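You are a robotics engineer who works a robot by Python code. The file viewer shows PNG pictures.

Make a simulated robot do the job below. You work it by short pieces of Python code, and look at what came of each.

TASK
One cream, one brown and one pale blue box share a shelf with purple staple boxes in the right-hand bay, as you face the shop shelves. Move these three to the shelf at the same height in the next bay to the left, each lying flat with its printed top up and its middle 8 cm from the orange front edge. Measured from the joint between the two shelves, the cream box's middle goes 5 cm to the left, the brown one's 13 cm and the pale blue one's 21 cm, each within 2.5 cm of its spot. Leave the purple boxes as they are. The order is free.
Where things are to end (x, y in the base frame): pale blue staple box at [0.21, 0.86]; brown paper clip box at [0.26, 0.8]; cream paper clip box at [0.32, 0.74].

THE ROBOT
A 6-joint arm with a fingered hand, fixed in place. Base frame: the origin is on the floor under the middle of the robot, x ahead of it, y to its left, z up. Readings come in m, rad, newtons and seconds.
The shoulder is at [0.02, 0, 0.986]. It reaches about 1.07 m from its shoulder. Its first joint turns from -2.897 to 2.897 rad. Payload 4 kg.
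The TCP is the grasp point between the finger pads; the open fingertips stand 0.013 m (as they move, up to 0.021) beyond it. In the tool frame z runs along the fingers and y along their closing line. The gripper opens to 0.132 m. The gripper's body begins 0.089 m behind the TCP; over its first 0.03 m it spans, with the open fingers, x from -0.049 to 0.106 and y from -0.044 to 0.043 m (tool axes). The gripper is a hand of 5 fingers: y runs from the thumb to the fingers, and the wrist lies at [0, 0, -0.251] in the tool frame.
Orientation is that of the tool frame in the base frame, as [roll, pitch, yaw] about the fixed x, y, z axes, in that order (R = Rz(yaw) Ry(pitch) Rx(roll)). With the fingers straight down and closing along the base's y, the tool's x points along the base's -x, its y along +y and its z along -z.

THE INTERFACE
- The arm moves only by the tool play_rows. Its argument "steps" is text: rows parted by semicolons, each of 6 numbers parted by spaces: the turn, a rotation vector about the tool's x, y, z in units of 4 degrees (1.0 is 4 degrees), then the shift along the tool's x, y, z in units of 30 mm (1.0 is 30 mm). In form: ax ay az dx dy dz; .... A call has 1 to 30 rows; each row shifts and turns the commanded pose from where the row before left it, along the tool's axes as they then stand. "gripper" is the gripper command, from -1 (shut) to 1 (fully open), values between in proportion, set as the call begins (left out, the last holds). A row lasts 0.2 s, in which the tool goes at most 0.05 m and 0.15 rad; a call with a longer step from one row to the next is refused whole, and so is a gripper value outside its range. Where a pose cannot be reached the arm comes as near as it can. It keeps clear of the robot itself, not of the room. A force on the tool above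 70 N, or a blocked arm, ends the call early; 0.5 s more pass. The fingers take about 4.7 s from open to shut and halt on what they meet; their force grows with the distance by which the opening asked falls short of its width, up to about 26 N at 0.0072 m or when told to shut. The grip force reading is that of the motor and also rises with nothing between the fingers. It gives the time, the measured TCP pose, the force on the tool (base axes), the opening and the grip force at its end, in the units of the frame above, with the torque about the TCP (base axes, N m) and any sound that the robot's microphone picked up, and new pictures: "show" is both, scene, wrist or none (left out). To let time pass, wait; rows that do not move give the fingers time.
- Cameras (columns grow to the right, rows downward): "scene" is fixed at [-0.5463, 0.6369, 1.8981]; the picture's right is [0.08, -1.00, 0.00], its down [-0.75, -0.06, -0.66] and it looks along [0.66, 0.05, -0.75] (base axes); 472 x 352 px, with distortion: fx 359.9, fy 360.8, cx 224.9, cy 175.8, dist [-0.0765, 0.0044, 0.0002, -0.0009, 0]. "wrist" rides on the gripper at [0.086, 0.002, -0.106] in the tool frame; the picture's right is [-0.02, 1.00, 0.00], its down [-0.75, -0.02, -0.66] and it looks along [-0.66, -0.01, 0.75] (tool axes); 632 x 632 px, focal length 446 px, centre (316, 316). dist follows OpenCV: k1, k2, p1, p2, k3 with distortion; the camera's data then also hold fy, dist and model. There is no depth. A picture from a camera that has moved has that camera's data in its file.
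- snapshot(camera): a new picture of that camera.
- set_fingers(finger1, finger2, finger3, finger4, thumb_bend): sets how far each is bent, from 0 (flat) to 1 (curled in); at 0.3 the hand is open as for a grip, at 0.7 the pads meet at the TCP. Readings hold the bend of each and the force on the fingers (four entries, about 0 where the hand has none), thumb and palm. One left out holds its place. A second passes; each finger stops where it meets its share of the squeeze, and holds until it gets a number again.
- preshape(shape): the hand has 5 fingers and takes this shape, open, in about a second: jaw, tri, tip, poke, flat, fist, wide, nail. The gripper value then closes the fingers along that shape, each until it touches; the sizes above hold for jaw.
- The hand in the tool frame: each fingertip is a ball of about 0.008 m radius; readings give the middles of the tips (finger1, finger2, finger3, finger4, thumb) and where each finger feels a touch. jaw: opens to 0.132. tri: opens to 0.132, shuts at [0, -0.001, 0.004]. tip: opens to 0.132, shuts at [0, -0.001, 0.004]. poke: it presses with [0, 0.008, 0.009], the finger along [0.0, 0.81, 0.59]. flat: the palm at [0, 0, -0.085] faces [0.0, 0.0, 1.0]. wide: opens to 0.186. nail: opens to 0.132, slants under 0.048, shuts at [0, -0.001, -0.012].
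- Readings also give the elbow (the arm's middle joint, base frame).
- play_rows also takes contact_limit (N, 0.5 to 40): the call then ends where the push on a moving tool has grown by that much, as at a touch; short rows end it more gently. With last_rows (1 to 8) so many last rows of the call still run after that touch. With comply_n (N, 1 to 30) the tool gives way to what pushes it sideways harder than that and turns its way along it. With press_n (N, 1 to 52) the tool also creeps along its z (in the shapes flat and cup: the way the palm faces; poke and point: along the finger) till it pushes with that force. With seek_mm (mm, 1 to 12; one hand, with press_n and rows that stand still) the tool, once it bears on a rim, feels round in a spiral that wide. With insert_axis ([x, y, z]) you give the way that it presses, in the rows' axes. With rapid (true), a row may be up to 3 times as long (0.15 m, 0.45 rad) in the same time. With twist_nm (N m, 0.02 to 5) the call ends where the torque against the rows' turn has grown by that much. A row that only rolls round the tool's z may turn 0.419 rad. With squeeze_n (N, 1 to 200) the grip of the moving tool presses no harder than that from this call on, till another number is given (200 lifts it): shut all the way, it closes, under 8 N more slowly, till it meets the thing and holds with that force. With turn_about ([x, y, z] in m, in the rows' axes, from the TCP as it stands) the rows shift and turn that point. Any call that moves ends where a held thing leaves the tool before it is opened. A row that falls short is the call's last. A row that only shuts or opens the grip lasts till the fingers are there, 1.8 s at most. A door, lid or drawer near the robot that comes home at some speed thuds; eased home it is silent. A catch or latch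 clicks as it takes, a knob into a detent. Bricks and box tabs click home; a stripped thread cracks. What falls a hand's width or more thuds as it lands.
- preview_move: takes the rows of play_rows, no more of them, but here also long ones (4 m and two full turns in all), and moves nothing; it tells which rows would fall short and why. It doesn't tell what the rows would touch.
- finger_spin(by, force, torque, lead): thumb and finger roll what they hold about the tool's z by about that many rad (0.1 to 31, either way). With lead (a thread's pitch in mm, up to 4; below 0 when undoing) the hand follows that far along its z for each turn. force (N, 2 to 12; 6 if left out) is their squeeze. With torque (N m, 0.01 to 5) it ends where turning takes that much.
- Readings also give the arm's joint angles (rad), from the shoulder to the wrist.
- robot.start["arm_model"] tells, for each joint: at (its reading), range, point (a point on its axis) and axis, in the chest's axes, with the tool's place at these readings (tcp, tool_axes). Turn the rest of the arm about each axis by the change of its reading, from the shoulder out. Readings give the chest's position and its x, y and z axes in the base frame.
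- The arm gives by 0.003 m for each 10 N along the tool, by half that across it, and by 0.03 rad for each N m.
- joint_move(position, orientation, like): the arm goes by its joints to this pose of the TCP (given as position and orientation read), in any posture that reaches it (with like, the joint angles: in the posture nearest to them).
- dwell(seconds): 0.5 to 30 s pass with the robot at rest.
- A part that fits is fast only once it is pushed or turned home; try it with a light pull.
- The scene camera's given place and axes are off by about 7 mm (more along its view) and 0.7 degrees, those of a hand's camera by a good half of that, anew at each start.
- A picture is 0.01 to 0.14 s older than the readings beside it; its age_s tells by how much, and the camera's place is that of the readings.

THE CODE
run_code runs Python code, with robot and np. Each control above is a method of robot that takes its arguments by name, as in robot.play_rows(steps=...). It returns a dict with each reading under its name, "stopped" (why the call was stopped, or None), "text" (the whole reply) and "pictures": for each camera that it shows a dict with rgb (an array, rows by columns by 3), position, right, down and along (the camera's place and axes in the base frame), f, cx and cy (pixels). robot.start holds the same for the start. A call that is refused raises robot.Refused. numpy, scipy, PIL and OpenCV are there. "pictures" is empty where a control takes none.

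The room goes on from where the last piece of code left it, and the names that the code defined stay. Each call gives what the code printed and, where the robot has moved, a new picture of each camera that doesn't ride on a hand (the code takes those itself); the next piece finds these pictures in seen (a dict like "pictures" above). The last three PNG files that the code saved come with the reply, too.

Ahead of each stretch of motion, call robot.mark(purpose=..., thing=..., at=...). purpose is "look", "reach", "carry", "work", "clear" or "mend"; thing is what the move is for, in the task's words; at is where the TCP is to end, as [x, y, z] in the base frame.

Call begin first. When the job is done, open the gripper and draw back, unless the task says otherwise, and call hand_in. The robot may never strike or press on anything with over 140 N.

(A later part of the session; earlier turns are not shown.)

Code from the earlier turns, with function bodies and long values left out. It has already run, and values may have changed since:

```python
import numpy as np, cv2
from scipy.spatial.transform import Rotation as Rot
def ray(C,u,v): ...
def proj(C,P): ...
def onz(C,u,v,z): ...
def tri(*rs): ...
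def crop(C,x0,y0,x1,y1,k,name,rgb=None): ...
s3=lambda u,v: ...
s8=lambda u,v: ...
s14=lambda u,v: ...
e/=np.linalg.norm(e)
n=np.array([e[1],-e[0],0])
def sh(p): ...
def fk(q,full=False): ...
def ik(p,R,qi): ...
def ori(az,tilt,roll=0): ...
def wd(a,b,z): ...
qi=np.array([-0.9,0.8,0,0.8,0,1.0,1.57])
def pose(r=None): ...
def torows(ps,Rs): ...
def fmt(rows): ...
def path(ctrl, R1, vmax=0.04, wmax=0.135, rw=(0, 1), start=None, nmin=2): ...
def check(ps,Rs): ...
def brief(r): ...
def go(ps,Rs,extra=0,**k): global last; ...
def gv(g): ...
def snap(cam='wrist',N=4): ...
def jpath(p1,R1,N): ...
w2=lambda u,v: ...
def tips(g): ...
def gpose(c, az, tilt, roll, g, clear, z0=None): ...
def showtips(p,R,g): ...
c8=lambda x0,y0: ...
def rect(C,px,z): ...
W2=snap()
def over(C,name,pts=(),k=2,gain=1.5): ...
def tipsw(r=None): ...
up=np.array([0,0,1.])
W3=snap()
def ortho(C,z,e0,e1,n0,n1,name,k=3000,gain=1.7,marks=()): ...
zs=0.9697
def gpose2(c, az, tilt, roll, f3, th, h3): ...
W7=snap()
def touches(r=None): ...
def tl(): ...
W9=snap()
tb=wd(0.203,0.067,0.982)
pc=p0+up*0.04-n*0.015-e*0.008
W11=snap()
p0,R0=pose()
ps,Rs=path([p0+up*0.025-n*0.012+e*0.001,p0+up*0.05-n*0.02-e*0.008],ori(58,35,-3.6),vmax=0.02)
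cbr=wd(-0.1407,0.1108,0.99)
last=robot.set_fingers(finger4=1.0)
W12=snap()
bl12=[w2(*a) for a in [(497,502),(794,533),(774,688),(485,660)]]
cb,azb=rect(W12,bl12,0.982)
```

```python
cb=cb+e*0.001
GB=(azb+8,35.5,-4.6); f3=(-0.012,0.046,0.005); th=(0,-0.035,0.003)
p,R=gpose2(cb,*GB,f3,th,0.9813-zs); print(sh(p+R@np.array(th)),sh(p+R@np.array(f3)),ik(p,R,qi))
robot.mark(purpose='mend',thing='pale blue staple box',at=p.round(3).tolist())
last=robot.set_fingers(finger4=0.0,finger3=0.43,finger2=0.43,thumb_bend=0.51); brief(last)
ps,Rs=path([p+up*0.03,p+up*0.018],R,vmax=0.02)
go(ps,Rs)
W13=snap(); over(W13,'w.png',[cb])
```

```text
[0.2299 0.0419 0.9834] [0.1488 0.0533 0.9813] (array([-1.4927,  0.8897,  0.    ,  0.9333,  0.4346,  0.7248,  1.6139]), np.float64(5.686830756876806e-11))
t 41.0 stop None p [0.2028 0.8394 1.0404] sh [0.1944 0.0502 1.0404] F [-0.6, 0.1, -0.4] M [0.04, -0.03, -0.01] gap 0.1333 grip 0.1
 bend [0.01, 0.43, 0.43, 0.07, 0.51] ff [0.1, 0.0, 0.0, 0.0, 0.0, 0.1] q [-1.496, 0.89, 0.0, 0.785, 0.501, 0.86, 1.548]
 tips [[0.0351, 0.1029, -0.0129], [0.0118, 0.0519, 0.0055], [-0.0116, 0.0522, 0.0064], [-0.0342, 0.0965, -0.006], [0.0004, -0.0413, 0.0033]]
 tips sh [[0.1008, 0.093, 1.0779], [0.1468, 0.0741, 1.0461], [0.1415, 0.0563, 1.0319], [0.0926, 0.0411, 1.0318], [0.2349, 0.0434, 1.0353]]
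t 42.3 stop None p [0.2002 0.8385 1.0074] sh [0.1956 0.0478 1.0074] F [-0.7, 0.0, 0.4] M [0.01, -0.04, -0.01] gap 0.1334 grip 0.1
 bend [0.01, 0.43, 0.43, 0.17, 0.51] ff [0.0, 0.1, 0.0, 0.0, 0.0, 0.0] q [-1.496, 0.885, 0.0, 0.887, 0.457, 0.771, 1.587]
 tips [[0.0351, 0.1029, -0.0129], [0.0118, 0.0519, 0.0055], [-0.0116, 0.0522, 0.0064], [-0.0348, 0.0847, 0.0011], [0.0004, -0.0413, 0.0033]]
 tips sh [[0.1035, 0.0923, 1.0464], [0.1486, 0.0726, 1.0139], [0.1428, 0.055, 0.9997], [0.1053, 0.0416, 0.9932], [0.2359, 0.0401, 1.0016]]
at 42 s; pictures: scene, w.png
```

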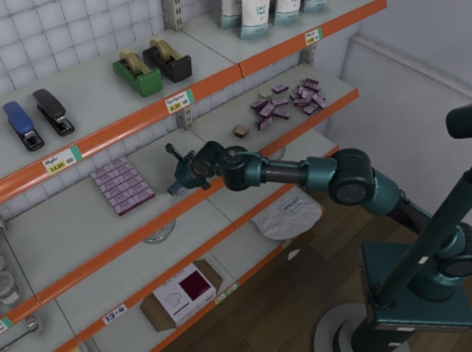

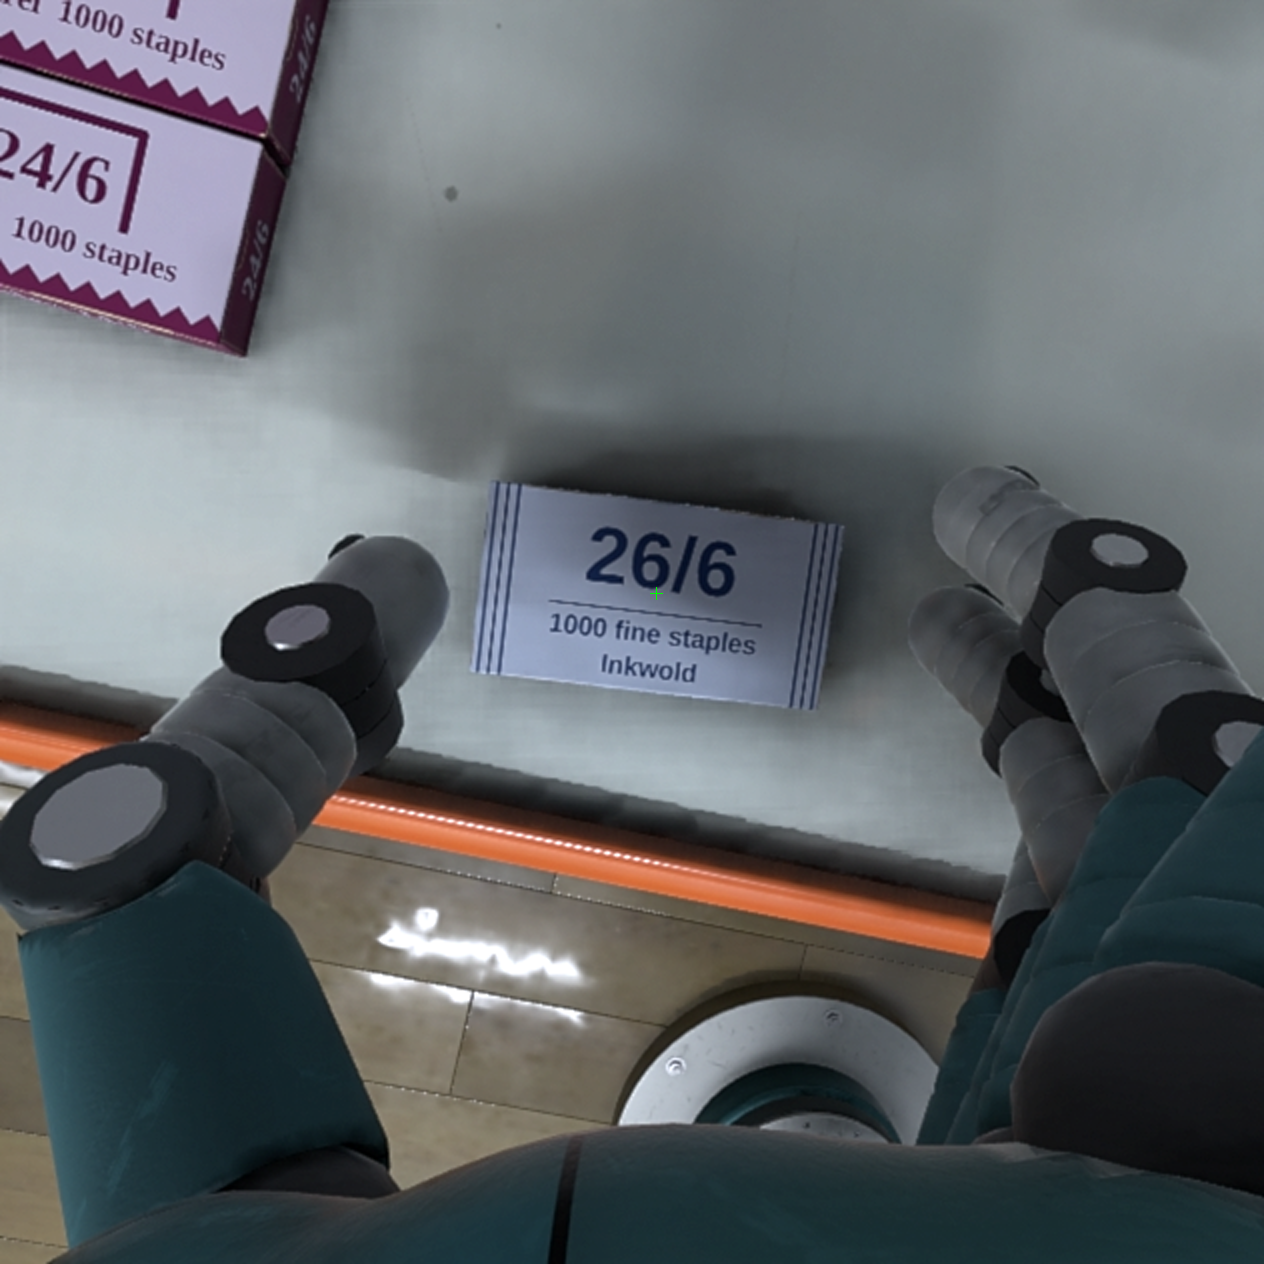

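```python
f3=(-0.012,0.0385,0.005); th=(0,-0.042,0.003)
p,R=gpose2(cb,*GB,f3,th,0.9813-zs)
p0,R0=pose()
go([p0,(p0+p+up*0.016)/2,p+up*0.016],[R0,R,R],extra=1,gripper=gv(0.079),squeeze_n=8)
print(last['shape'])
```

```text
t 43.3 stop None p [0.2082 0.8357 1.0047] sh [0.1879 0.0514 1.0047] F [-0.5, -0.1, -1.3] M [-0.01, 0.0, 0.02] gap 0.0796 grip 0.1
 bend [0.01, 0.46, 0.46, 0.01, 0.46] ff [0.1, 0.1, 0.0, 0.1, 0.0, 0.1] q [-1.482, 0.874, 0.0, 0.918, 0.431, 0.752, 1.592]
 tips [[0.0351, 0.1029, -0.0129], [0.0124, 0.0481, 0.0046], [-0.0127, 0.0474, 0.0054], [-0.0349, 0.1017, -0.0127], [0.0, -0.0492, 0.0029]]
 tips sh [[0.0963, 0.0969, 1.0436], [0.145, 0.0757, 1.012], [0.1395, 0.0565, 0.9967], [0.0801, 0.0423, 1.0029], [0.2356, 0.0408, 0.9984]]
tip
at 43 s; pictures: scene
```

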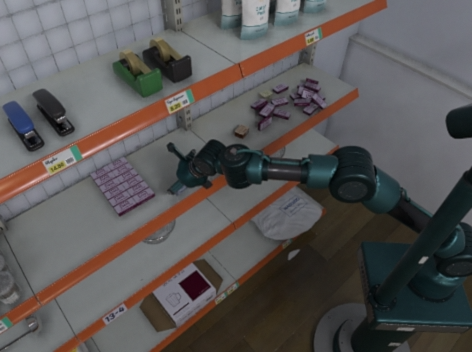

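```python
p0,R0=pose()
hs=[0.005,0.010,0.013,0.0145,0.0152]
go([p0]+[p0-up*h for h in hs],[R0]*6,contact_limit=2.5); tl()
p0,R0=pose()
go([p0,p0],[R0,R0],extra=1,gripper=gv(0.058)); tl()
W14=snap(); over(W14,'w.png',[tb])
```

```text
t 44.7 stop None p [0.2078 0.8361 0.9888] sh [0.1885 0.0514 0.9888] F [0.1, 0.3, -0.2] M [0.03, 0.03, 0.01] gap 0.0796 grip 0.0
 bend [0.01, 0.46, 0.46, 0.01, 0.46] ff [0.0, 0.1, 0.1, 0.0, 0.0, 0.0] q [-1.48, 0.881, 0.0, 0.949, 0.417, 0.717, 1.613]
 tips [[0.0351, 0.1029, -0.0129], [0.0124, 0.0481, 0.0046], [-0.0127, 0.0474, 0.0054], [-0.0349, 0.1017, -0.0127], [0.0, -0.0492, 0.0029]]
 tips sh [[0.0968, 0.0969, 1.0277], [0.1455, 0.0757, 0.9961], [0.14, 0.0565, 0.9808], [0.0806, 0.0423, 0.987], [0.2362, 0.0408, 0.9825]]
[]
t 46.5 stop None p [0.2078 0.836  0.9887] sh [0.1884 0.0513 0.9887] F [-0.2, 0.3, 0.2] M [0.02, -0.01, 0.01] gap 0.058 grip 1.1
 bend [0.16, 0.55, 0.51, 0.15, 0.52] ff [0.0, 0.0, 2.9, 0.0, 2.9, 0.1] q [-1.48, 0.881, 0.0, 0.949, 0.417, 0.717, 1.613]
 tips [[0.0347, 0.0883, -0.0012], [0.0112, 0.0337, 0.0049], [-0.012, 0.0402, 0.005], [-0.0353, 0.0895, -0.003], [-0.0006, -0.039, 0.0031]]
 tips sh [[0.1117, 0.0996, 1.0167], [0.1591, 0.0713, 0.9939], [0.147, 0.0549, 0.9809], [0.093, 0.0445, 0.9779], [0.2262, 0.0429, 0.9827]]
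['mean force: [-0.16, 0.02, -0.01]', 'touch: [-, -, [-0.0107, 0.033, 0.0053], -, [-0.0012, -0.0309, 0.0033]]']
at 46 s; pictures: scene, w.png
```

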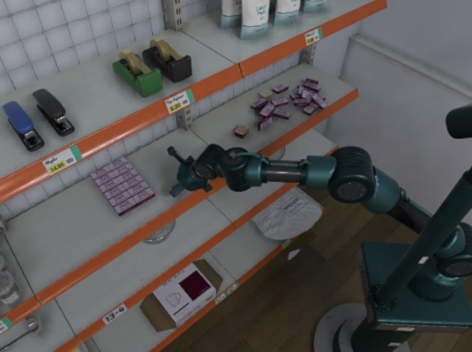

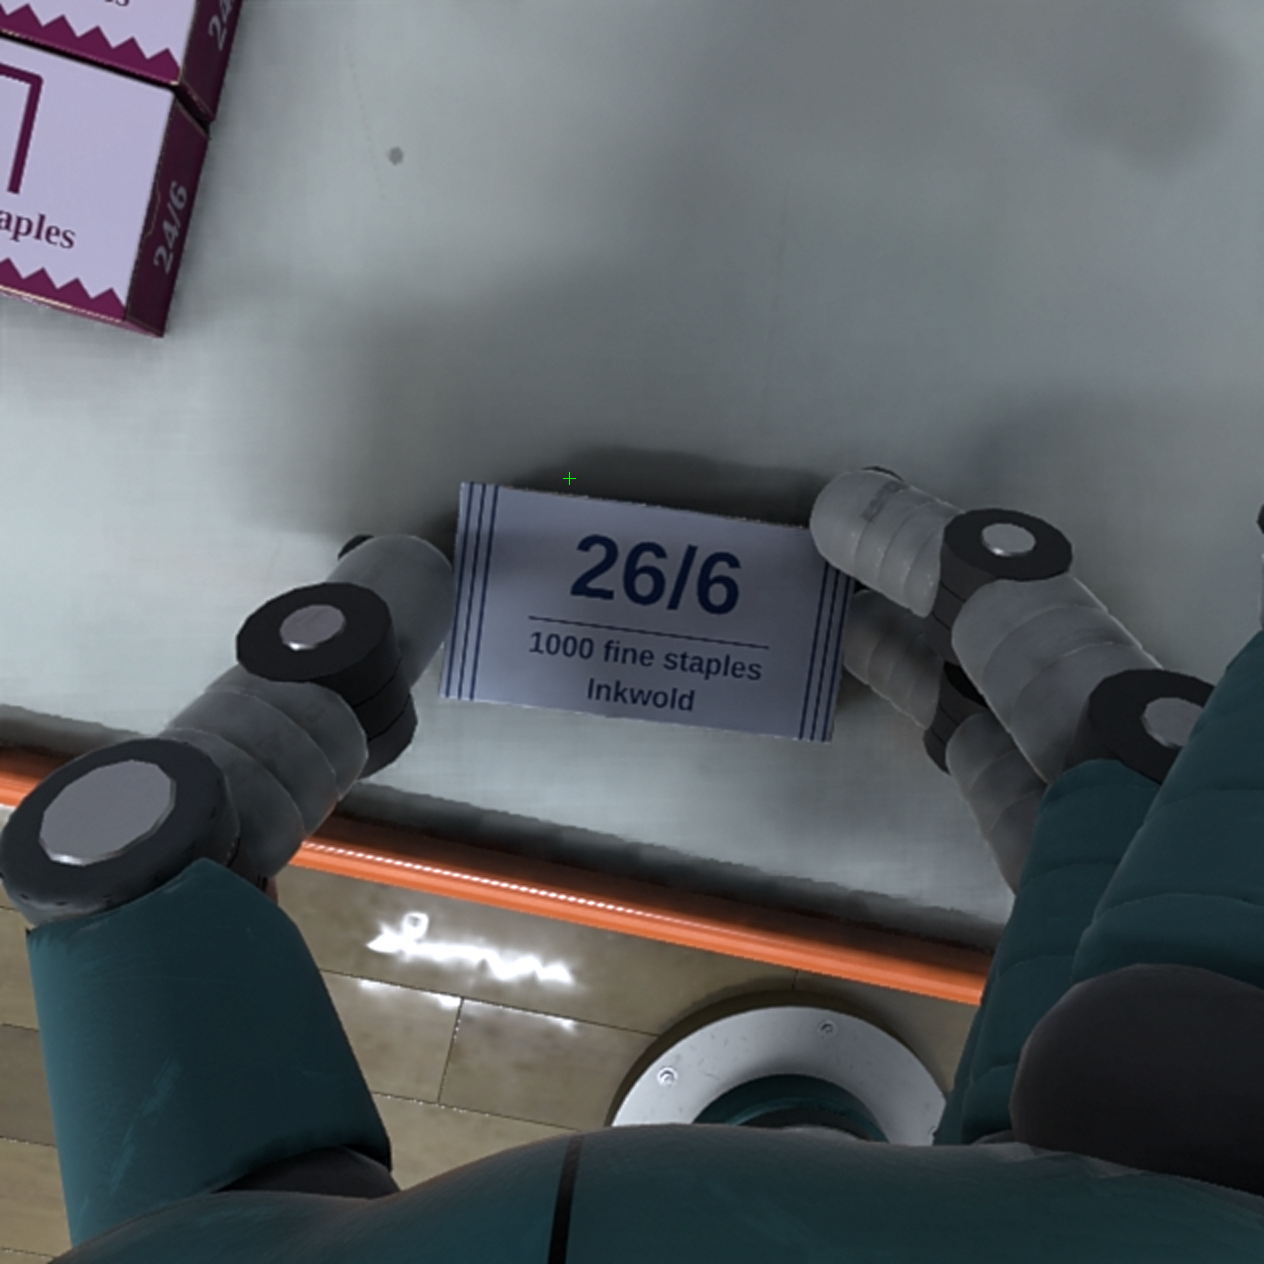

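```python
cb=onz(W14,*w2(649,612),0.982)+e*0.001; print(sh(cb))
pg,Rg=pose(); boxT=Rg.T@(cb-pg); tb=wd(0.205,0.068,0.982)
Rp=Rot.from_euler('z',-3,degrees=True).as_matrix()@Rg; pp=tb-Rp@boxT+up*0.0005; print(ik(pp+up*.003,Rp,qi))
robot.mark(purpose='mend',thing='pale blue staple box',at=pp.round(3).tolist())
ps,Rs=path([pg+up*0.005,pp+up*0.005,pp],Rp,vmax=0.007)
go(ps,Rs); tl()
p0,R0=pose()
robot.mark(purpose='clear',thing='pale blue staple box',at=(p0+up*0.04-n*0.015).round(3).tolist())
go([p0,p0],[R0,R0],gripper=gv(0.076)); tl()
W15=snap(); over(W15,'w.png',[tb])
```

```text
[0.1869 0.0494 0.982 ]
(array([-1.5028,  1.0089,  0.    ,  0.6712,  0.5467,  0.8569,  1.5314]), np.float64(6.710644429069348e-13))
t 48.4 stop None p [0.208  0.8609 0.9896] sh [0.2058 0.0692 0.9896] F [0.5, -0.1, 0.2] M [-0.03, -0.03, 0.04] gap 0.0584 grip 1.6
 bend [0.13, 0.54, 0.51, 0.15, 0.52] ff [0.0, 0.1, 2.6, 0.0, 2.6, 0.0] q [-1.503, 1.007, 0.0, 0.682, 0.539, 0.852, 1.539]
 tips [[0.0359, 0.0903, -0.0035], [0.012, 0.035, 0.0046], [-0.0121, 0.0397, 0.0056], [-0.0354, 0.0895, -0.0022], [-0.0002, -0.0401, 0.0037]]
 tips sh [[0.1249, 0.1137, 1.0201], [0.1744, 0.0884, 0.9955], [0.1648, 0.0709, 0.9811], [0.1109, 0.058, 0.9779], [0.2451, 0.0631, 0.9834]]
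['touch: [-, -, [-0.01, 0.0327, 0.0059], -, [-0.0017, -0.0304, 0.003]]']
t 50.0 stop None p [0.208  0.8608 0.9896] sh [0.2057 0.0691 0.9896] F [-0.7, 0.3, -0.6] M [0.02, -0.02, 0.03] gap 0.076 grip 0.0
 bend [0.04, 0.47, 0.47, 0.0, 0.47] ff [0.1, 0.0, 0.1, 0.0, 0.0, 0.0] q [-1.504, 1.012, 0.0, 0.67, 0.552, 0.857, 1.536]
 tips [[0.0349, 0.0996, -0.009], [0.012, 0.0461, 0.0049], [-0.0124, 0.0463, 0.0055], [-0.0354, 0.1033, -0.0122], [-0.0005, -0.0474, 0.0029]]
 tips sh [[0.1148, 0.1105, 1.0249], [0.1632, 0.0902, 0.9962], [0.1582, 0.0713, 0.9816], [0.097, 0.0537, 0.9872], [0.2521, 0.0614, 0.9832]]
['mean force: [-0.16, -0.1, -0.11]']
at 50 s; pictures: scene, w.png
```

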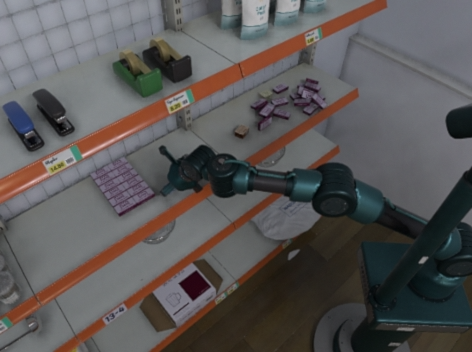

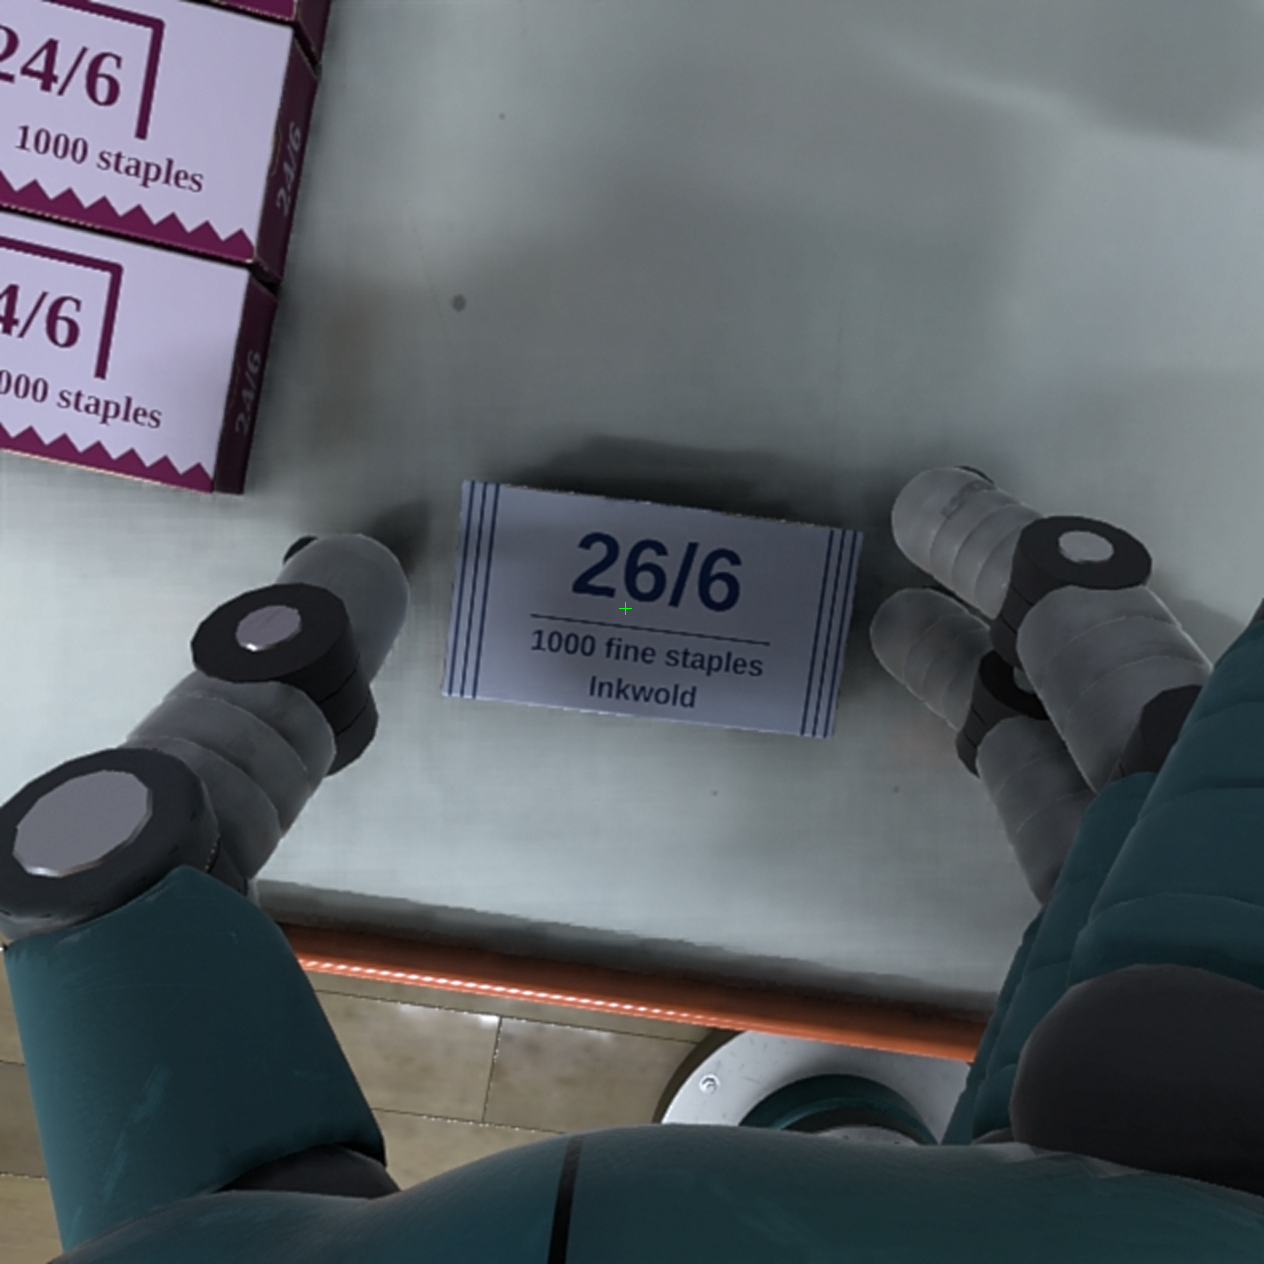

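```python
bl15=[w2(*a) for a in [(462,480),(863,532),(832,739),(442,695)]]
rect(W15,bl15,0.982)
tbr=wd(0.120,0.065,0.99); print(tbr)
f3=(-0.012,0.032,0.005); th=(0,-0.034,0.003); fm=(0,0.032,0.005)
for t in [14,16,17,18,20,22]:
    for az in [62,68,74,80]:
        o=[]
        for h in [0.018,0.033]:
            p,R=gpose2(tbr,az,t,-6,fm,th,h); q,er=ik(p,R,qi); o.append((q[3].round(2),q[4].round(2),round(er,4)))
        print(t,az,np.array(o).tolist())
for k,a,b in [('puBLt',(W7,w2(829,229)),(W2,w2(712,219))),('puFLt',(W7,w2(836,314)),(W2,w2(707,308))),('puFLb',(W7,w2(785,361)),(W2,w2(678,358))),('puBLt',(W9,w2(976,186)),(W3,w2(736,181)))]:
    p,er=tri(ray(a[0],*a[1]),ray(b[0],*b[1])); print(k,sh(p),er)
print(sh(onz(W9,*w2(976,186),1.005)),sh(onz(W9,*w2(893,267),.97)),sh(onz(W9,*w2(719,140),.9905)),sh(onz(W9,*w2(411,251),.9905)))
```

```text
c [0.211  0.8562 0.982 ] sh [0.2003 0.0679 0.982 ] sides [0.0643 0.0341 0.0638 0.034 ] az 48.2
[0.2661 0.7976 0.99  ]
14 62 [[0.48, 0.61, 0.0185], [0.49, 0.6, 0.0225]]
14 68 [[0.46, 0.56, 0.0131], [0.47, 0.55, 0.017]]
14 74 [[0.44, 0.5, 0.008], [0.44, 0.49, 0.0119]]
14 80 [[0.41, 0.43, 0.0033], [0.41, 0.42, 0.0071]]
16 62 [[0.48, 0.63, 0.0118], [0.48, 0.63, 0.0158]]
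16 68 [[0.46, 0.57, 0.0061], [0.46, 0.57, 0.01]]
16 74 [[0.43, 0.51, 0.0007], [0.44, 0.51, 0.0046]]
16 80 [[0.57, 0.27, 0.0], [0.46, 0.37, 0.0]]
17 62 [[0.48, 0.64, 0.0085], [0.48, 0.64, 0.0125]]
17 68 [[0.45, 0.58, 0.0025], [0.46, 0.58, 0.0065]]
17 74 [[0.57, 0.37, 0.0], [0.43, 0.51, 0.0009]]
17 80 [[0.64, 0.22, 0.0], [0.57, 0.26, 0.0]]
18 62 [[0.47, 0.65, 0.0051], [0.48, 0.65, 0.0091]]
18 68 [[0.53, 0.5, 0.0], [0.46, 0.59, 0.003]]
18 74 [[0.64, 0.31, 0.0], [0.57, 0.37, 0.0]]
18 80 [[0.69, 0.19, 0.0], [0.63, 0.21, 0.0]]
20 62 [[0.58, 0.55, 0.0], [0.47, 0.67, 0.0024]]
20 68 [[0.69, 0.37, 0.0], [0.62, 0.43, 0.0]]
20 74 [[0.75, 0.25, 0.0], [0.7, 0.28, 0.0]]
20 80 [[0.78, 0.14, 0.0], [0.73, 0.16, 0.0]]
22 62 [[0.72, 0.45, 0.0], [0.65, 0.5, 0.0]]
22 68 [[0.79, 0.32, 0.0], [0.74, 0.35, 0.0]]
22 74 [[0.83, 0.21, 0.0], [0.79, 0.23, 0.0]]
22 80 [[0.85, 0.11, 0.0], [0.81, 0.12, 0.0]]
puBLt [-0.2032  0.0869  1.0039] [0.0005, 0.0005]
puFLt [-0.2048  0.075   1.0002] [0.0006, 0.0006]
puFLb [-0.2041  0.0738  0.9701] [0.0005, 0.0005]
puBLt [-0.2022  0.0851  1.0076] [0.0001, 0.0001]
[-0.2034  0.0862  1.005 ] [-0.2042  0.0867  0.97  ] [-0.1718  0.0992  0.9905] [-0.1264  0.085   0.9905]
at 50 s; pictures: none, as the robot has not moved
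```

```python
p0,R0=pose()
ps,Rs=path([p0+up*0.025-n*0.012-e*0.002,p0+up*0.045-n*0.018-e*0.012],ori(58,34,-4.6),vmax=0.02)
go(ps,Rs)
cbr=wd(-0.1415,0.110,0.99)
GR=(63,16,-5.5)
pb,Rb=gpose2(cbr,*GR,fm,th,0.0205)
robot.mark(purpose='reach',thing='brown paper clip box',at=pb.round(3).tolist())
last=robot.preshape(shape='jaw'); brief(last)
W16=snap(); over(W16,'w0.png',[tb])
ph,Rh=gpose2(cbr+e*0.003,63,22,-5.5,fm,th,0.056)
p0,R0=pose()
ps,Rs=path([p0-e*0.1+up*0.004,ph+e*0.08+up*0.003,ph],Rh,vmax=0.028)
check(ps,Rs)
```

```text
t 51.3 stop None p [0.2044 0.8404 1.0334] sh [0.1939 0.0521 1.0334] F [0.1, 0.0, 0.2] M [-0.01, 0.0, -0.05] gap 0.0761 grip 0.1
 bend [0.01, 0.47, 0.47, 0.01, 0.47] ff [0.0, 0.1, 0.0, 0.1, 0.0, 0.0] q [-1.501, 0.92, 0.0, 0.737, 0.543, 0.894, 1.506]
 tips [[0.0349, 0.1037, -0.0123], [0.012, 0.0461, 0.0049], [-0.0124, 0.0463, 0.0055], [-0.0358, 0.1021, -0.0123], [-0.0005, -0.0474, 0.0029]]
 tips sh [[0.1003, 0.0955, 1.0716], [0.1521, 0.0745, 1.0399], [0.1464, 0.0555, 1.0257], [0.0858, 0.039, 1.0316], [0.2401, 0.0429, 1.0269]]
t 52.2 stop None p [0.2044 0.8406 1.0335] sh [0.1941 0.0522 1.0335] F [-0.6, 0.0, 0.4] M [0.03, -0.02, 0.0] gap 0.1306 grip 0.0
 bend [0.28, 0.31, 0.31, 0.29, 0.32] ff [0.0, 0.0, 0.0, 0.1, 0.0, 0.0] q [-1.501, 0.92, 0.0, 0.735, 0.543, 0.895, 1.506]
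 tips [[0.035, 0.0762, 0.004], [0.0119, 0.0714, 0.0055], [-0.012, 0.0731, 0.0055], [-0.0356, 0.0744, 0.0037], [-0.0002, -0.0718, 0.0038]]
 tips sh [[0.1281, 0.099, 1.0561], [0.1277, 0.0804, 1.0415], [0.1206, 0.0618, 1.0282], [0.1139, 0.0423, 1.0164], [0.2641, 0.0385, 1.0244]]
[0.194 0.052 1.034] wr [ 0.179 -0.09   1.24 ] j5 [ 0.166 -0.173  1.246] el [-0.01 -0.38  1.23] [-1.5   0.92  0.    0.73  0.55  0.89  1.5 ] 0.0
[0.188 0.052 1.034] wr [ 0.173 -0.089  1.241] j5 [ 0.159 -0.172  1.248] el [-0.02 -0.38  1.23] [-1.49  0.91  0.    0.76  0.53  0.89  1.51] 0.0
[0.171 0.053 1.034] wr [ 0.156 -0.086  1.243] j5 [ 0.141 -0.168  1.253] el [-0.03 -0.38  1.25] [-1.47  0.87  0.    0.83  0.49  0.87  1.53] 0.0
[0.144 0.056 1.035] wr [ 0.13  -0.08   1.246] j5 [ 0.114 -0.161  1.258] el [-0.05 -0.38  1.26] [-1.43  0.83  0.    0.9   0.43  0.85  1.54] 0.0
[0.118 0.06  1.035] wr [ 0.105 -0.072  1.248] j5 [ 0.088 -0.154  1.262] el [-0.07 -0.38  1.27] [-1.39  0.8   0.    0.96  0.39  0.84  1.54] 0.0
[0.092 0.065 1.034] wr [ 0.079 -0.064  1.25 ] j5 [ 0.062 -0.145  1.266] el [-0.08 -0.38  1.28] [-1.35  0.78  0.    1.    0.35  0.84  1.53] 0.0
[0.066 0.07  1.034] wr [ 0.053 -0.056  1.251] j5 [ 0.037 -0.136  1.268] el [-0.1  -0.38  1.29] [-1.3   0.76  0.    1.03  0.31  0.84  1.52] 0.0
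[0.04  0.076 1.034] wr [ 0.028 -0.047  1.253] j5 [ 0.012 -0.127  1.271] el [-0.11 -0.37  1.29] [-1.26  0.75  0.    1.05  0.27  0.85  1.51] 0.0
[0.014 0.082 1.033] wr [ 0.003 -0.038  1.254] j5 [-0.012 -0.118  1.272] el [-0.13 -0.37  1.29] [-1.22  0.74  0.    1.06  0.24  0.86  1.49] 0.0
[-0.012  0.088  1.032] wr [-0.023 -0.028  1.255] j5 [-0.037 -0.109  1.273] el [-0.14 -0.36  1.3 ] [-1.18  0.74  0.    1.06  0.21  0.87  1.47] 0.0
[-0.037  0.094  1.031] wr [-0.048 -0.019  1.256] j5 [-0.061 -0.1    1.274] el [-0.15 -0.36  1.3 ] [-1.13  0.74  0.    1.06  0.18  0.88  1.45] 0.0
[-0.063  0.099  1.03 ] wr [-0.073 -0.01   1.256] j5 [-0.085 -0.091  1.275] el [-0.17 -0.35  1.29] [-1.09  0.74  0.    1.05  0.15  0.9   1.43] 0.0
[-0.089  0.104  1.029] wr [-0.098 -0.001  1.257] j5 [-0.11  -0.083  1.275] el [-0.18 -0.35  1.29] [-1.05  0.74  0.    1.04  0.12  0.93  1.4 ] 0.0
[-0.116  0.107  1.028] wr [-0.124  0.007  1.258] j5 [-0.134 -0.075  1.275] el [-0.19 -0.34  1.29] [-1.01  0.75  0.    1.03  0.09  0.95  1.38] 0.0
[-0.133  0.108  1.027] wr [-0.14   0.011  1.259] j5 [-0.149 -0.071  1.276] el [-0.2  -0.34  1.29] [-0.98  0.75  0.    1.02  0.08  0.97  1.36] 0.0
[-0.139  0.109  1.027] wr [-0.146  0.012  1.259] j5 [-0.155 -0.07   1.276] el [-0.2  -0.34  1.29] [-0.97  0.75  0.    1.02  0.07  0.98  1.36] 0.0
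at 52 s; pictures: scene, w0.png
```

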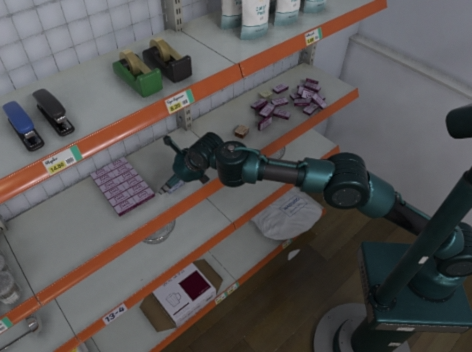

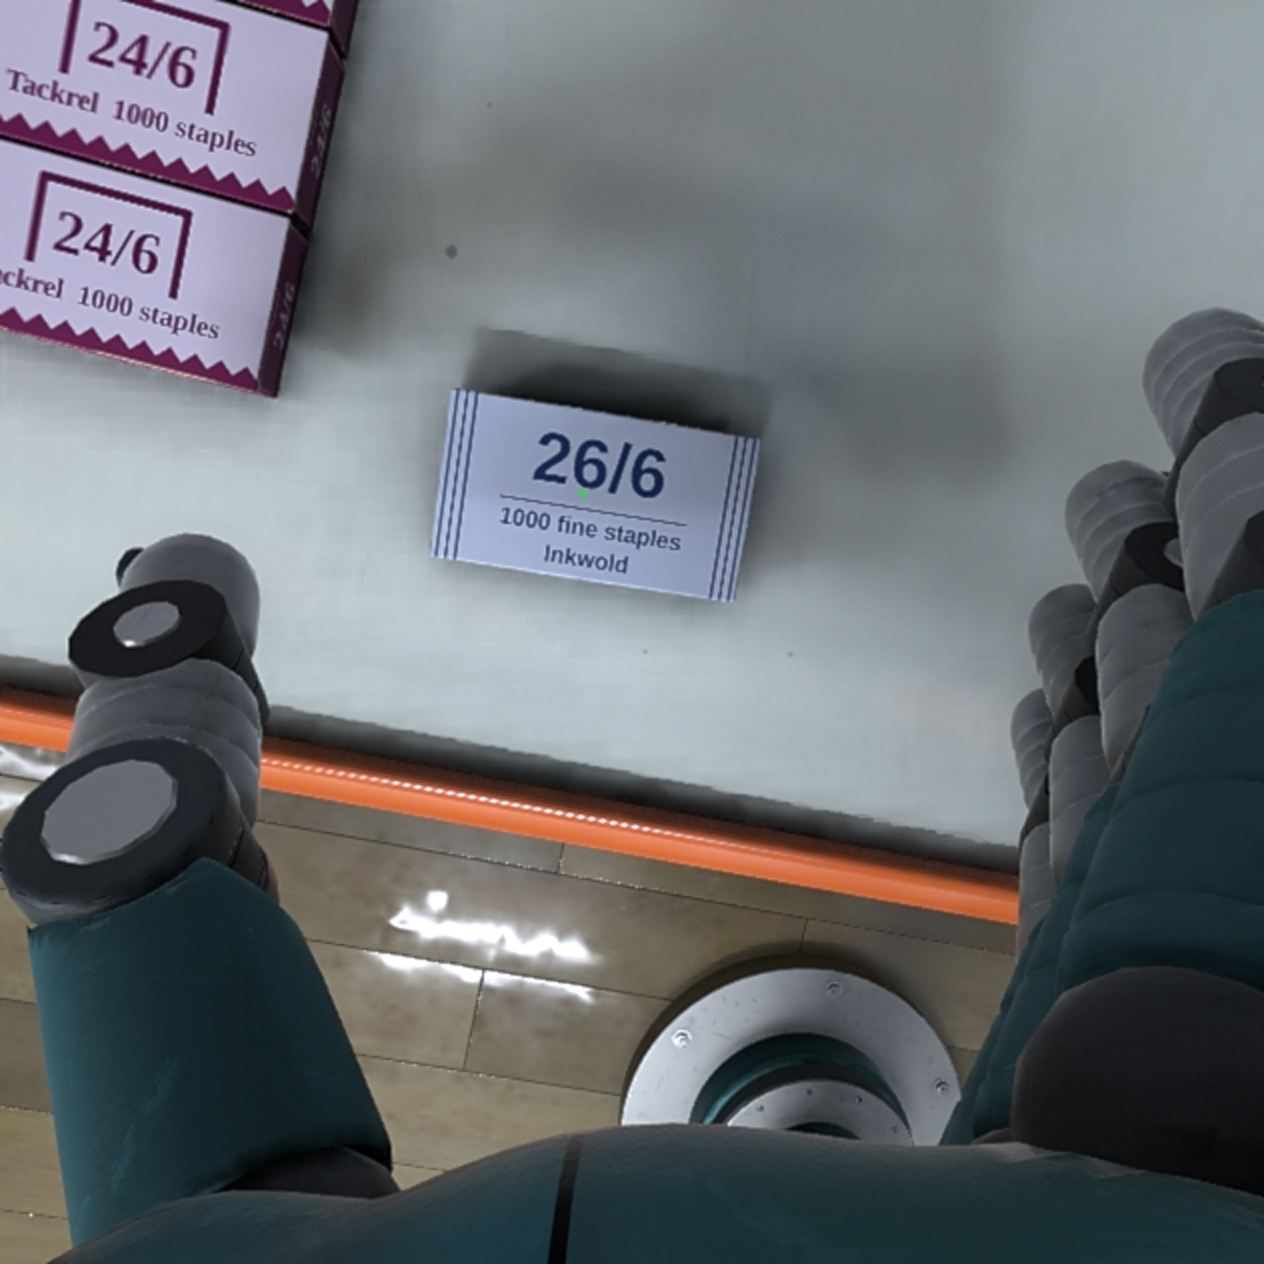

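```python
ph,Rh=gpose2(cbr+e*0.003,63,25,-5.5,fm,th,0.056)
ps,Rs=path([p0-e*0.1+up*0.002,ph+e*0.08+up*0.002,ph],Rh,vmax=0.025)
go(ps,Rs,gripper=gv(0.061))
W17=snap(); over(W17,'w.png',[cbr]); r17=last
S17=snap('scene'); crop(S17,180,20,380,180,6,'s.png')
```

```text
t 56.0 stop None p [0.4807 0.646  1.0277] sh [-0.1392  0.1082  1.0277] F [0.4, 0.2, 0.7] M [-0.03, 0.04, 0.02] gap 0.0618 grip 0.1
 bend [0.52, 0.51, 0.51, 0.52, 0.51] ff [0.0, 0.1, 0.1, 0.0, 0.0, 0.1] q [-0.965, 0.724, 0.0, 1.082, 0.042, 0.897, 1.377]
 tips [[0.0345, 0.0386, 0.0047], [0.0122, 0.039, 0.0049], [-0.0116, 0.0392, 0.0054], [-0.034, 0.0386, 0.0052], [0.0001, -0.0406, 0.0034]]
 tips sh [[-0.1647, 0.1514, 1.0413], [-0.1721, 0.1325, 1.0319], [-0.1798, 0.1125, 1.0216], [-0.1863, 0.0931, 1.0124], [-0.1005, 0.0973, 1.021]]
at 56 s; pictures: scene, w.png, s.png
```

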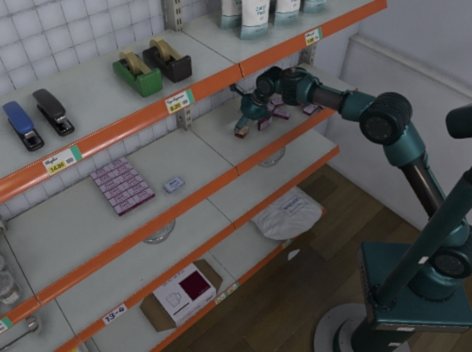

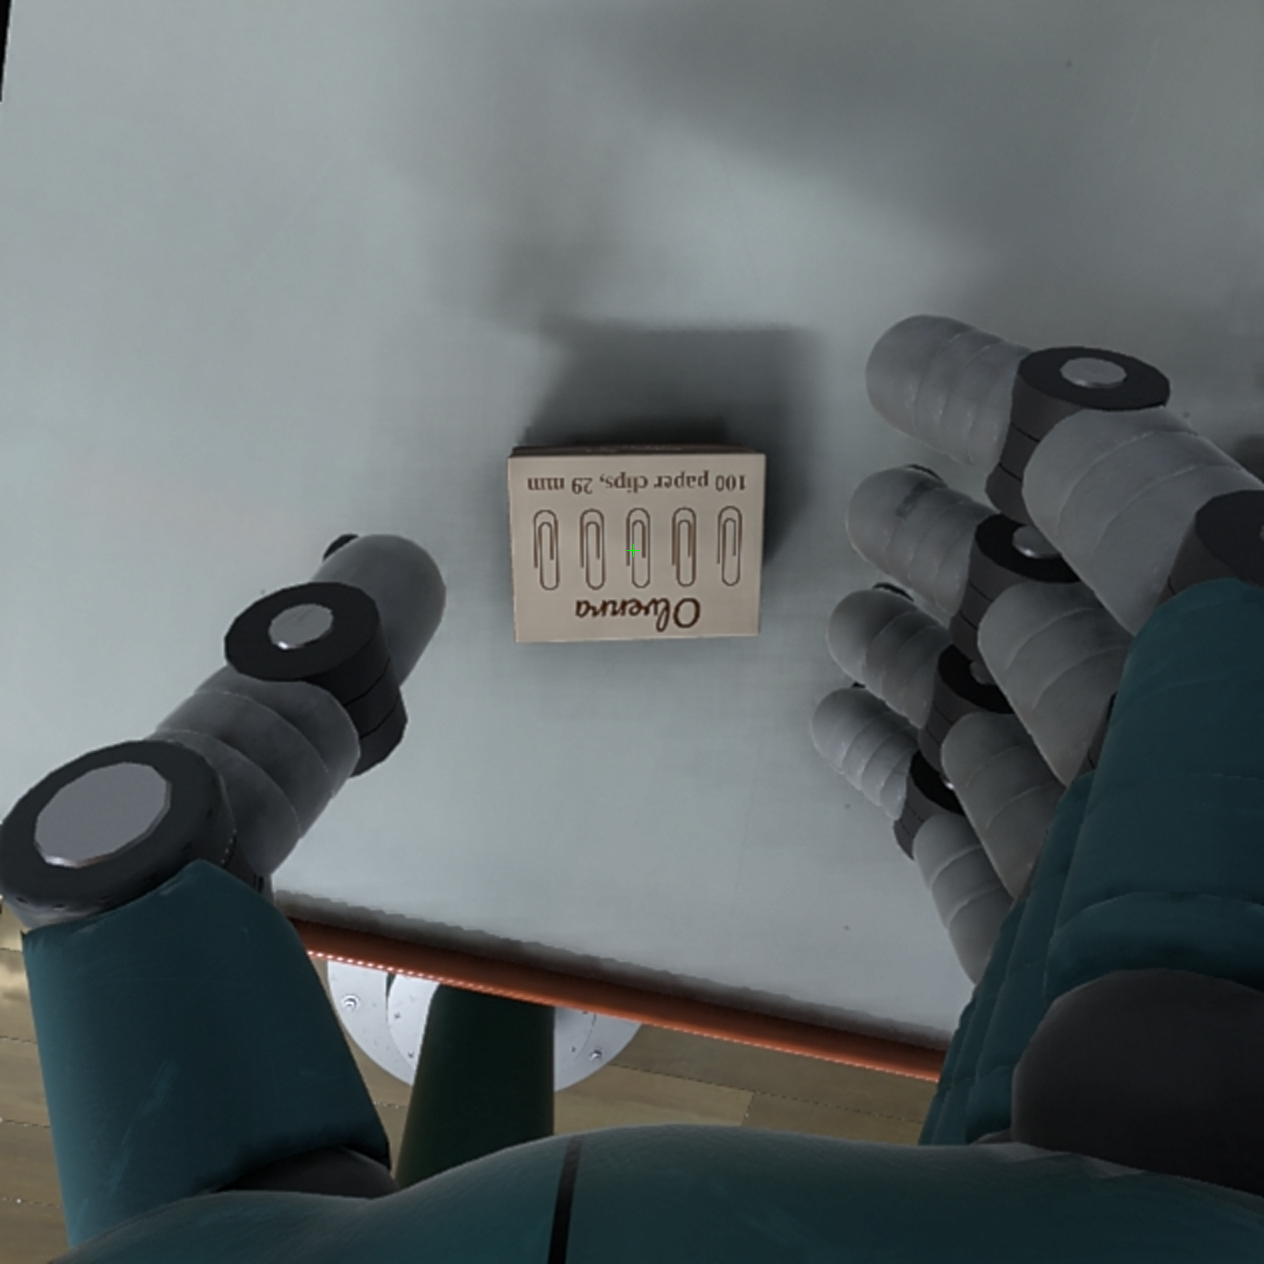

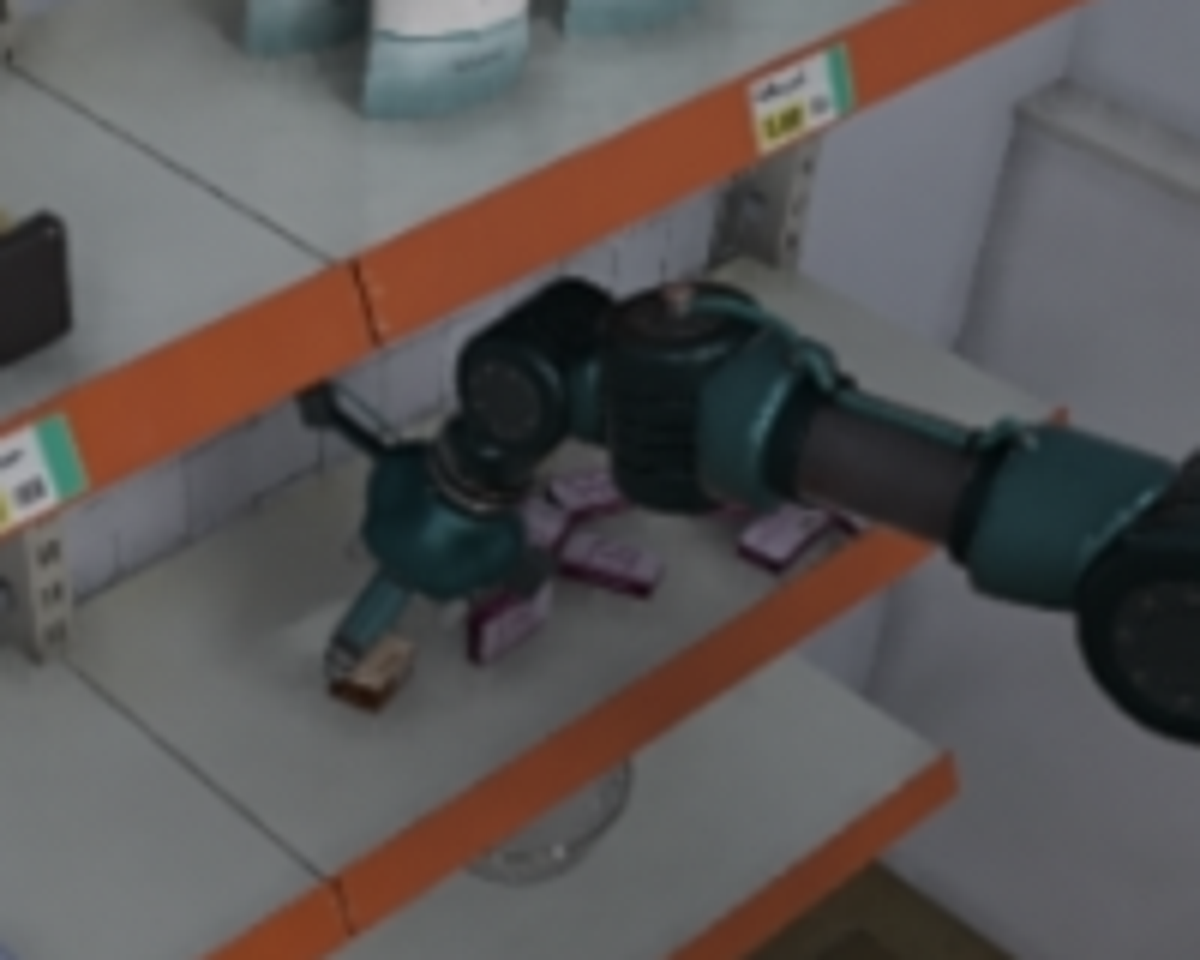

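```python
br17=[w2(*a) for a in [(508,457),(766,454),(759,634),(516,642)]]
cbr,azbr=rect(W17,br17,0.9905); cbr=cbr+e*0.001
def fingerpts(x,y):
    # tip, DIP, PIP centres of a finger with its tip at y (near mid opening)
    return np.array([[x,y,0.005],[x,y+0.0095,-0.018],[x,y+0.013,-0.047],[x,0.033,-0.095]])
def dense(P,m=8): return np.vstack([np.linspace(P[i],P[i+1],m) for i in range(len(P)-1)])
def hub(c): 
    a=np.linspace(0,2*np.pi,16); return np.vstack([c+np.c_[np.full(16,s),0.0083*np.cos(a),0.0083*np.sin(a)] for s in (-.009,0,.009)]+[c+np.array([[-.009,0,0]])])
def boxdist(P,c,az,half):
    a=np.radians(az); f=np.array([np.cos(a),np.sin(a),0]); r_=np.array([f[1],-f[0],0])
    L=(P-c)@np.c_[r_,f,up]; return np.linalg.norm(np.maximum(abs(L)-half,0),axis=1)
PU=(wd(-0.2348,0.082,0.9877),48,np.array([0.032,0.0068,0.0177]))
BRB=(np.r_[cbr[:2],0.980],azbr,np.array([0.024,0.018,0.0105]))
def clr(p,R,y=0.039):
    o=[]
    for x in (-0.035,-0.012):
        F=fingerpts(x,y); o.append(min((boxdist(p+dense(F)@R.T,*PU)-0.008).min(),boxdist(p+hub(F[1])@R.T,*PU).min()))
    o2=[(boxdist(p+dense(fingerpts(x,y))@R.T,*BRB)-0.008).min() for x in (0.012,-0.012,-0.035)]
    o2.append(boxdist(p+np.array([[0,-y-0.0016,0.003]])@R.T,*BRB)[0]-0.0095)
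    return np.round(o,4).tolist(),np.round(o2,4).tolist()
fwd=lambda az:np.array([np.cos(np.radians(az)),np.sin(np.radians(az)),0])
f3=(-0.012,0.031,0.005); th=(0,-0.033,0.003)
GR=(azbr+13.5,18,-6)
pb,Rb=gpose2(cbr+fwd(azbr)*0.004+e*0.001,*GR,f3,th,0.0178)
print([sh(pb+Rb@np.array(t)) for t in [(-0.035,0.039,0.005),f3,th]])
p0,R0=pose()
ps,Rs=path([pb+up*0.03,pb+up*0.008],Rb,vmax=0.008,wmax=0.08,rw=(0,0.6))
for p,R in zip(list(ps)+[pb],Rs+[Rb]): print(sh(p),clr(p,R))
check(ps,Rs)
```

```text
c [0.4847 0.6454 0.9905] sh [-0.1425  0.1105  0.9905] sides [0.0485 0.0356 0.0485 0.0359] az 62.4
[array([-0.1878,  0.1114,  0.9813]), array([-0.1692,  0.1258,  0.9875]), array([-0.1084,  0.1024,  0.9864])]
[-0.1392  0.1082  1.0277] ([0.0097, 0.0293], [0.0348, 0.0258, 0.0209, 0.0267])
[-0.139   0.109   1.0273] ([0.0099, 0.0302], [0.0344, 0.0256, 0.0205, 0.0262])
[-0.1386  0.1109  1.0258] ([0.0109, 0.0324], [0.0327, 0.0248, 0.0195, 0.0248])
[-0.1379  0.1135  1.0228] ([0.013, 0.0356], [0.0296, 0.0227, 0.0182, 0.0219])
[-0.1375  0.1155  1.0188] ([0.0154, 0.0384], [0.0259, 0.0198, 0.0172, 0.0183])
[-0.1371  0.1171  1.0134] ([0.0169, 0.0393], [0.0215, 0.0156, 0.0154, 0.014])
[-0.1369  0.118   1.0066] ([0.0146, 0.0376], [0.0163, 0.0108, 0.013, 0.0101])
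[-0.1368  0.1182  1.0023] ([0.0135, 0.0365], [0.0131, 0.0085, 0.0125, 0.0085])
[-0.1368  0.1182  1.0007] ([0.013, 0.036], [0.012, 0.0078, 0.0125, 0.0082])
[-0.1368  0.1182  0.9927] ([0.0109, 0.0336], [0.0079, 0.0067, 0.0125, 0.0079])
[-0.139  0.108  1.028] wr [-0.151  0.002  1.255] j5 [-0.162 -0.079  1.275] el [-0.21 -0.35  1.3 ] [-0.96  0.72  0.    1.09  0.04  0.89  1.38] 0.0
[-0.139  0.109  1.027] wr [-0.152  0.005  1.256] j5 [-0.163 -0.076  1.275] el [-0.21 -0.35  1.3 ] [-0.96  0.73  0.    1.08  0.03  0.91  1.36] 0.0
[-0.139  0.111  1.026] wr [-0.153  0.011  1.256] j5 [-0.165 -0.07   1.274] el [-0.21 -0.34  1.29] [-0.96  0.75  0.    1.04  0.02  0.95  1.33] 0.0
[-0.138  0.114  1.023] wr [-0.154  0.021  1.256] j5 [-0.168 -0.06   1.272] el [-0.21 -0.33  1.28] [-0.95  0.77  0.    0.98 -0.01  1.    1.29] 0.0
[-0.137  0.116  1.019] wr [-0.155  0.031  1.255] j5 [-0.17  -0.051  1.268] el [-0.21 -0.32  1.27] [-0.94  0.8   0.    0.93 -0.04  1.06  1.25] 0.0
[-0.137  0.117  1.013] wr [-0.155  0.038  1.251] j5 [-0.172 -0.044  1.264] el [-0.21 -0.32  1.26] [-0.94  0.83  0.    0.89 -0.05  1.09  1.22] 0.0
[-0.137  0.118  1.007] wr [-0.155  0.038  1.244] j5 [-0.171 -0.043  1.258] el [-0.21 -0.32  1.26] [-0.94  0.83  0.    0.9  -0.05  1.08  1.22] 0.0
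[-0.137  0.118  1.002] wr [-0.155  0.039  1.24 ] j5 [-0.171 -0.043  1.255] el [-0.21 -0.32  1.26] [-0.94  0.83  0.    0.91 -0.05  1.07  1.22] 0.0
[-0.137  0.118  1.001] wr [-0.155  0.039  1.238] j5 [-0.171 -0.042  1.253] el [-0.21 -0.32  1.26] [-0.94  0.83  0.    0.92 -0.05  1.06  1.22] 0.0
at 56 s; pictures: none, as the robot has not moved
```

```python
ps,Rs=path([pb+up*0.022,pb+up*0.003],Rb,vmax=0.006,wmax=0.06,rw=(0,0.8))
print([clr(p,R)[0][0] for p,R in zip(ps,Rs)])
ps=list(ps)+[pb+up*0.0015,pb+up*0.0003]; Rs=Rs+[Rb]*2
go(ps,Rs,contact_limit=2.5); tl()
W18=snap(); over(W18,'w.png',[cbr]); r18=last
```

```text
[0.0097, 0.0096, 0.0097, 0.0106, 0.0115, 0.0126, 0.0129, 0.0119, 0.0114]
t 58.5 stop None p [0.4863 0.6577 0.9933] sh [-0.135   0.1204  0.9933] F [-0.4, 0.1, 0.0] M [0.01, -0.01, 0.01] gap 0.0618 grip 0.1
 bend [0.52, 0.51, 0.51, 0.52, 0.51] ff [0.0, 0.0, 0.1, 0.1, 0.0, 0.0] q [-0.942, 0.838, 0.0, 0.927, -0.038, 1.042, 1.213]
 tips [[0.0345, 0.0386, 0.0047], [0.0122, 0.039, 0.0049], [-0.0116, 0.0392, 0.0054], [-0.034, 0.0386, 0.0052], [0.0001, -0.0406, 0.0034]]
 tips sh [[-0.1502, 0.169, 1.0037], [-0.1619, 0.1514, 0.9966], [-0.1741, 0.1325, 0.9888], [-0.185, 0.1141, 0.982], [-0.0998, 0.1012, 0.9857]]
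[]
at 59 s; pictures: scene, w.png
```

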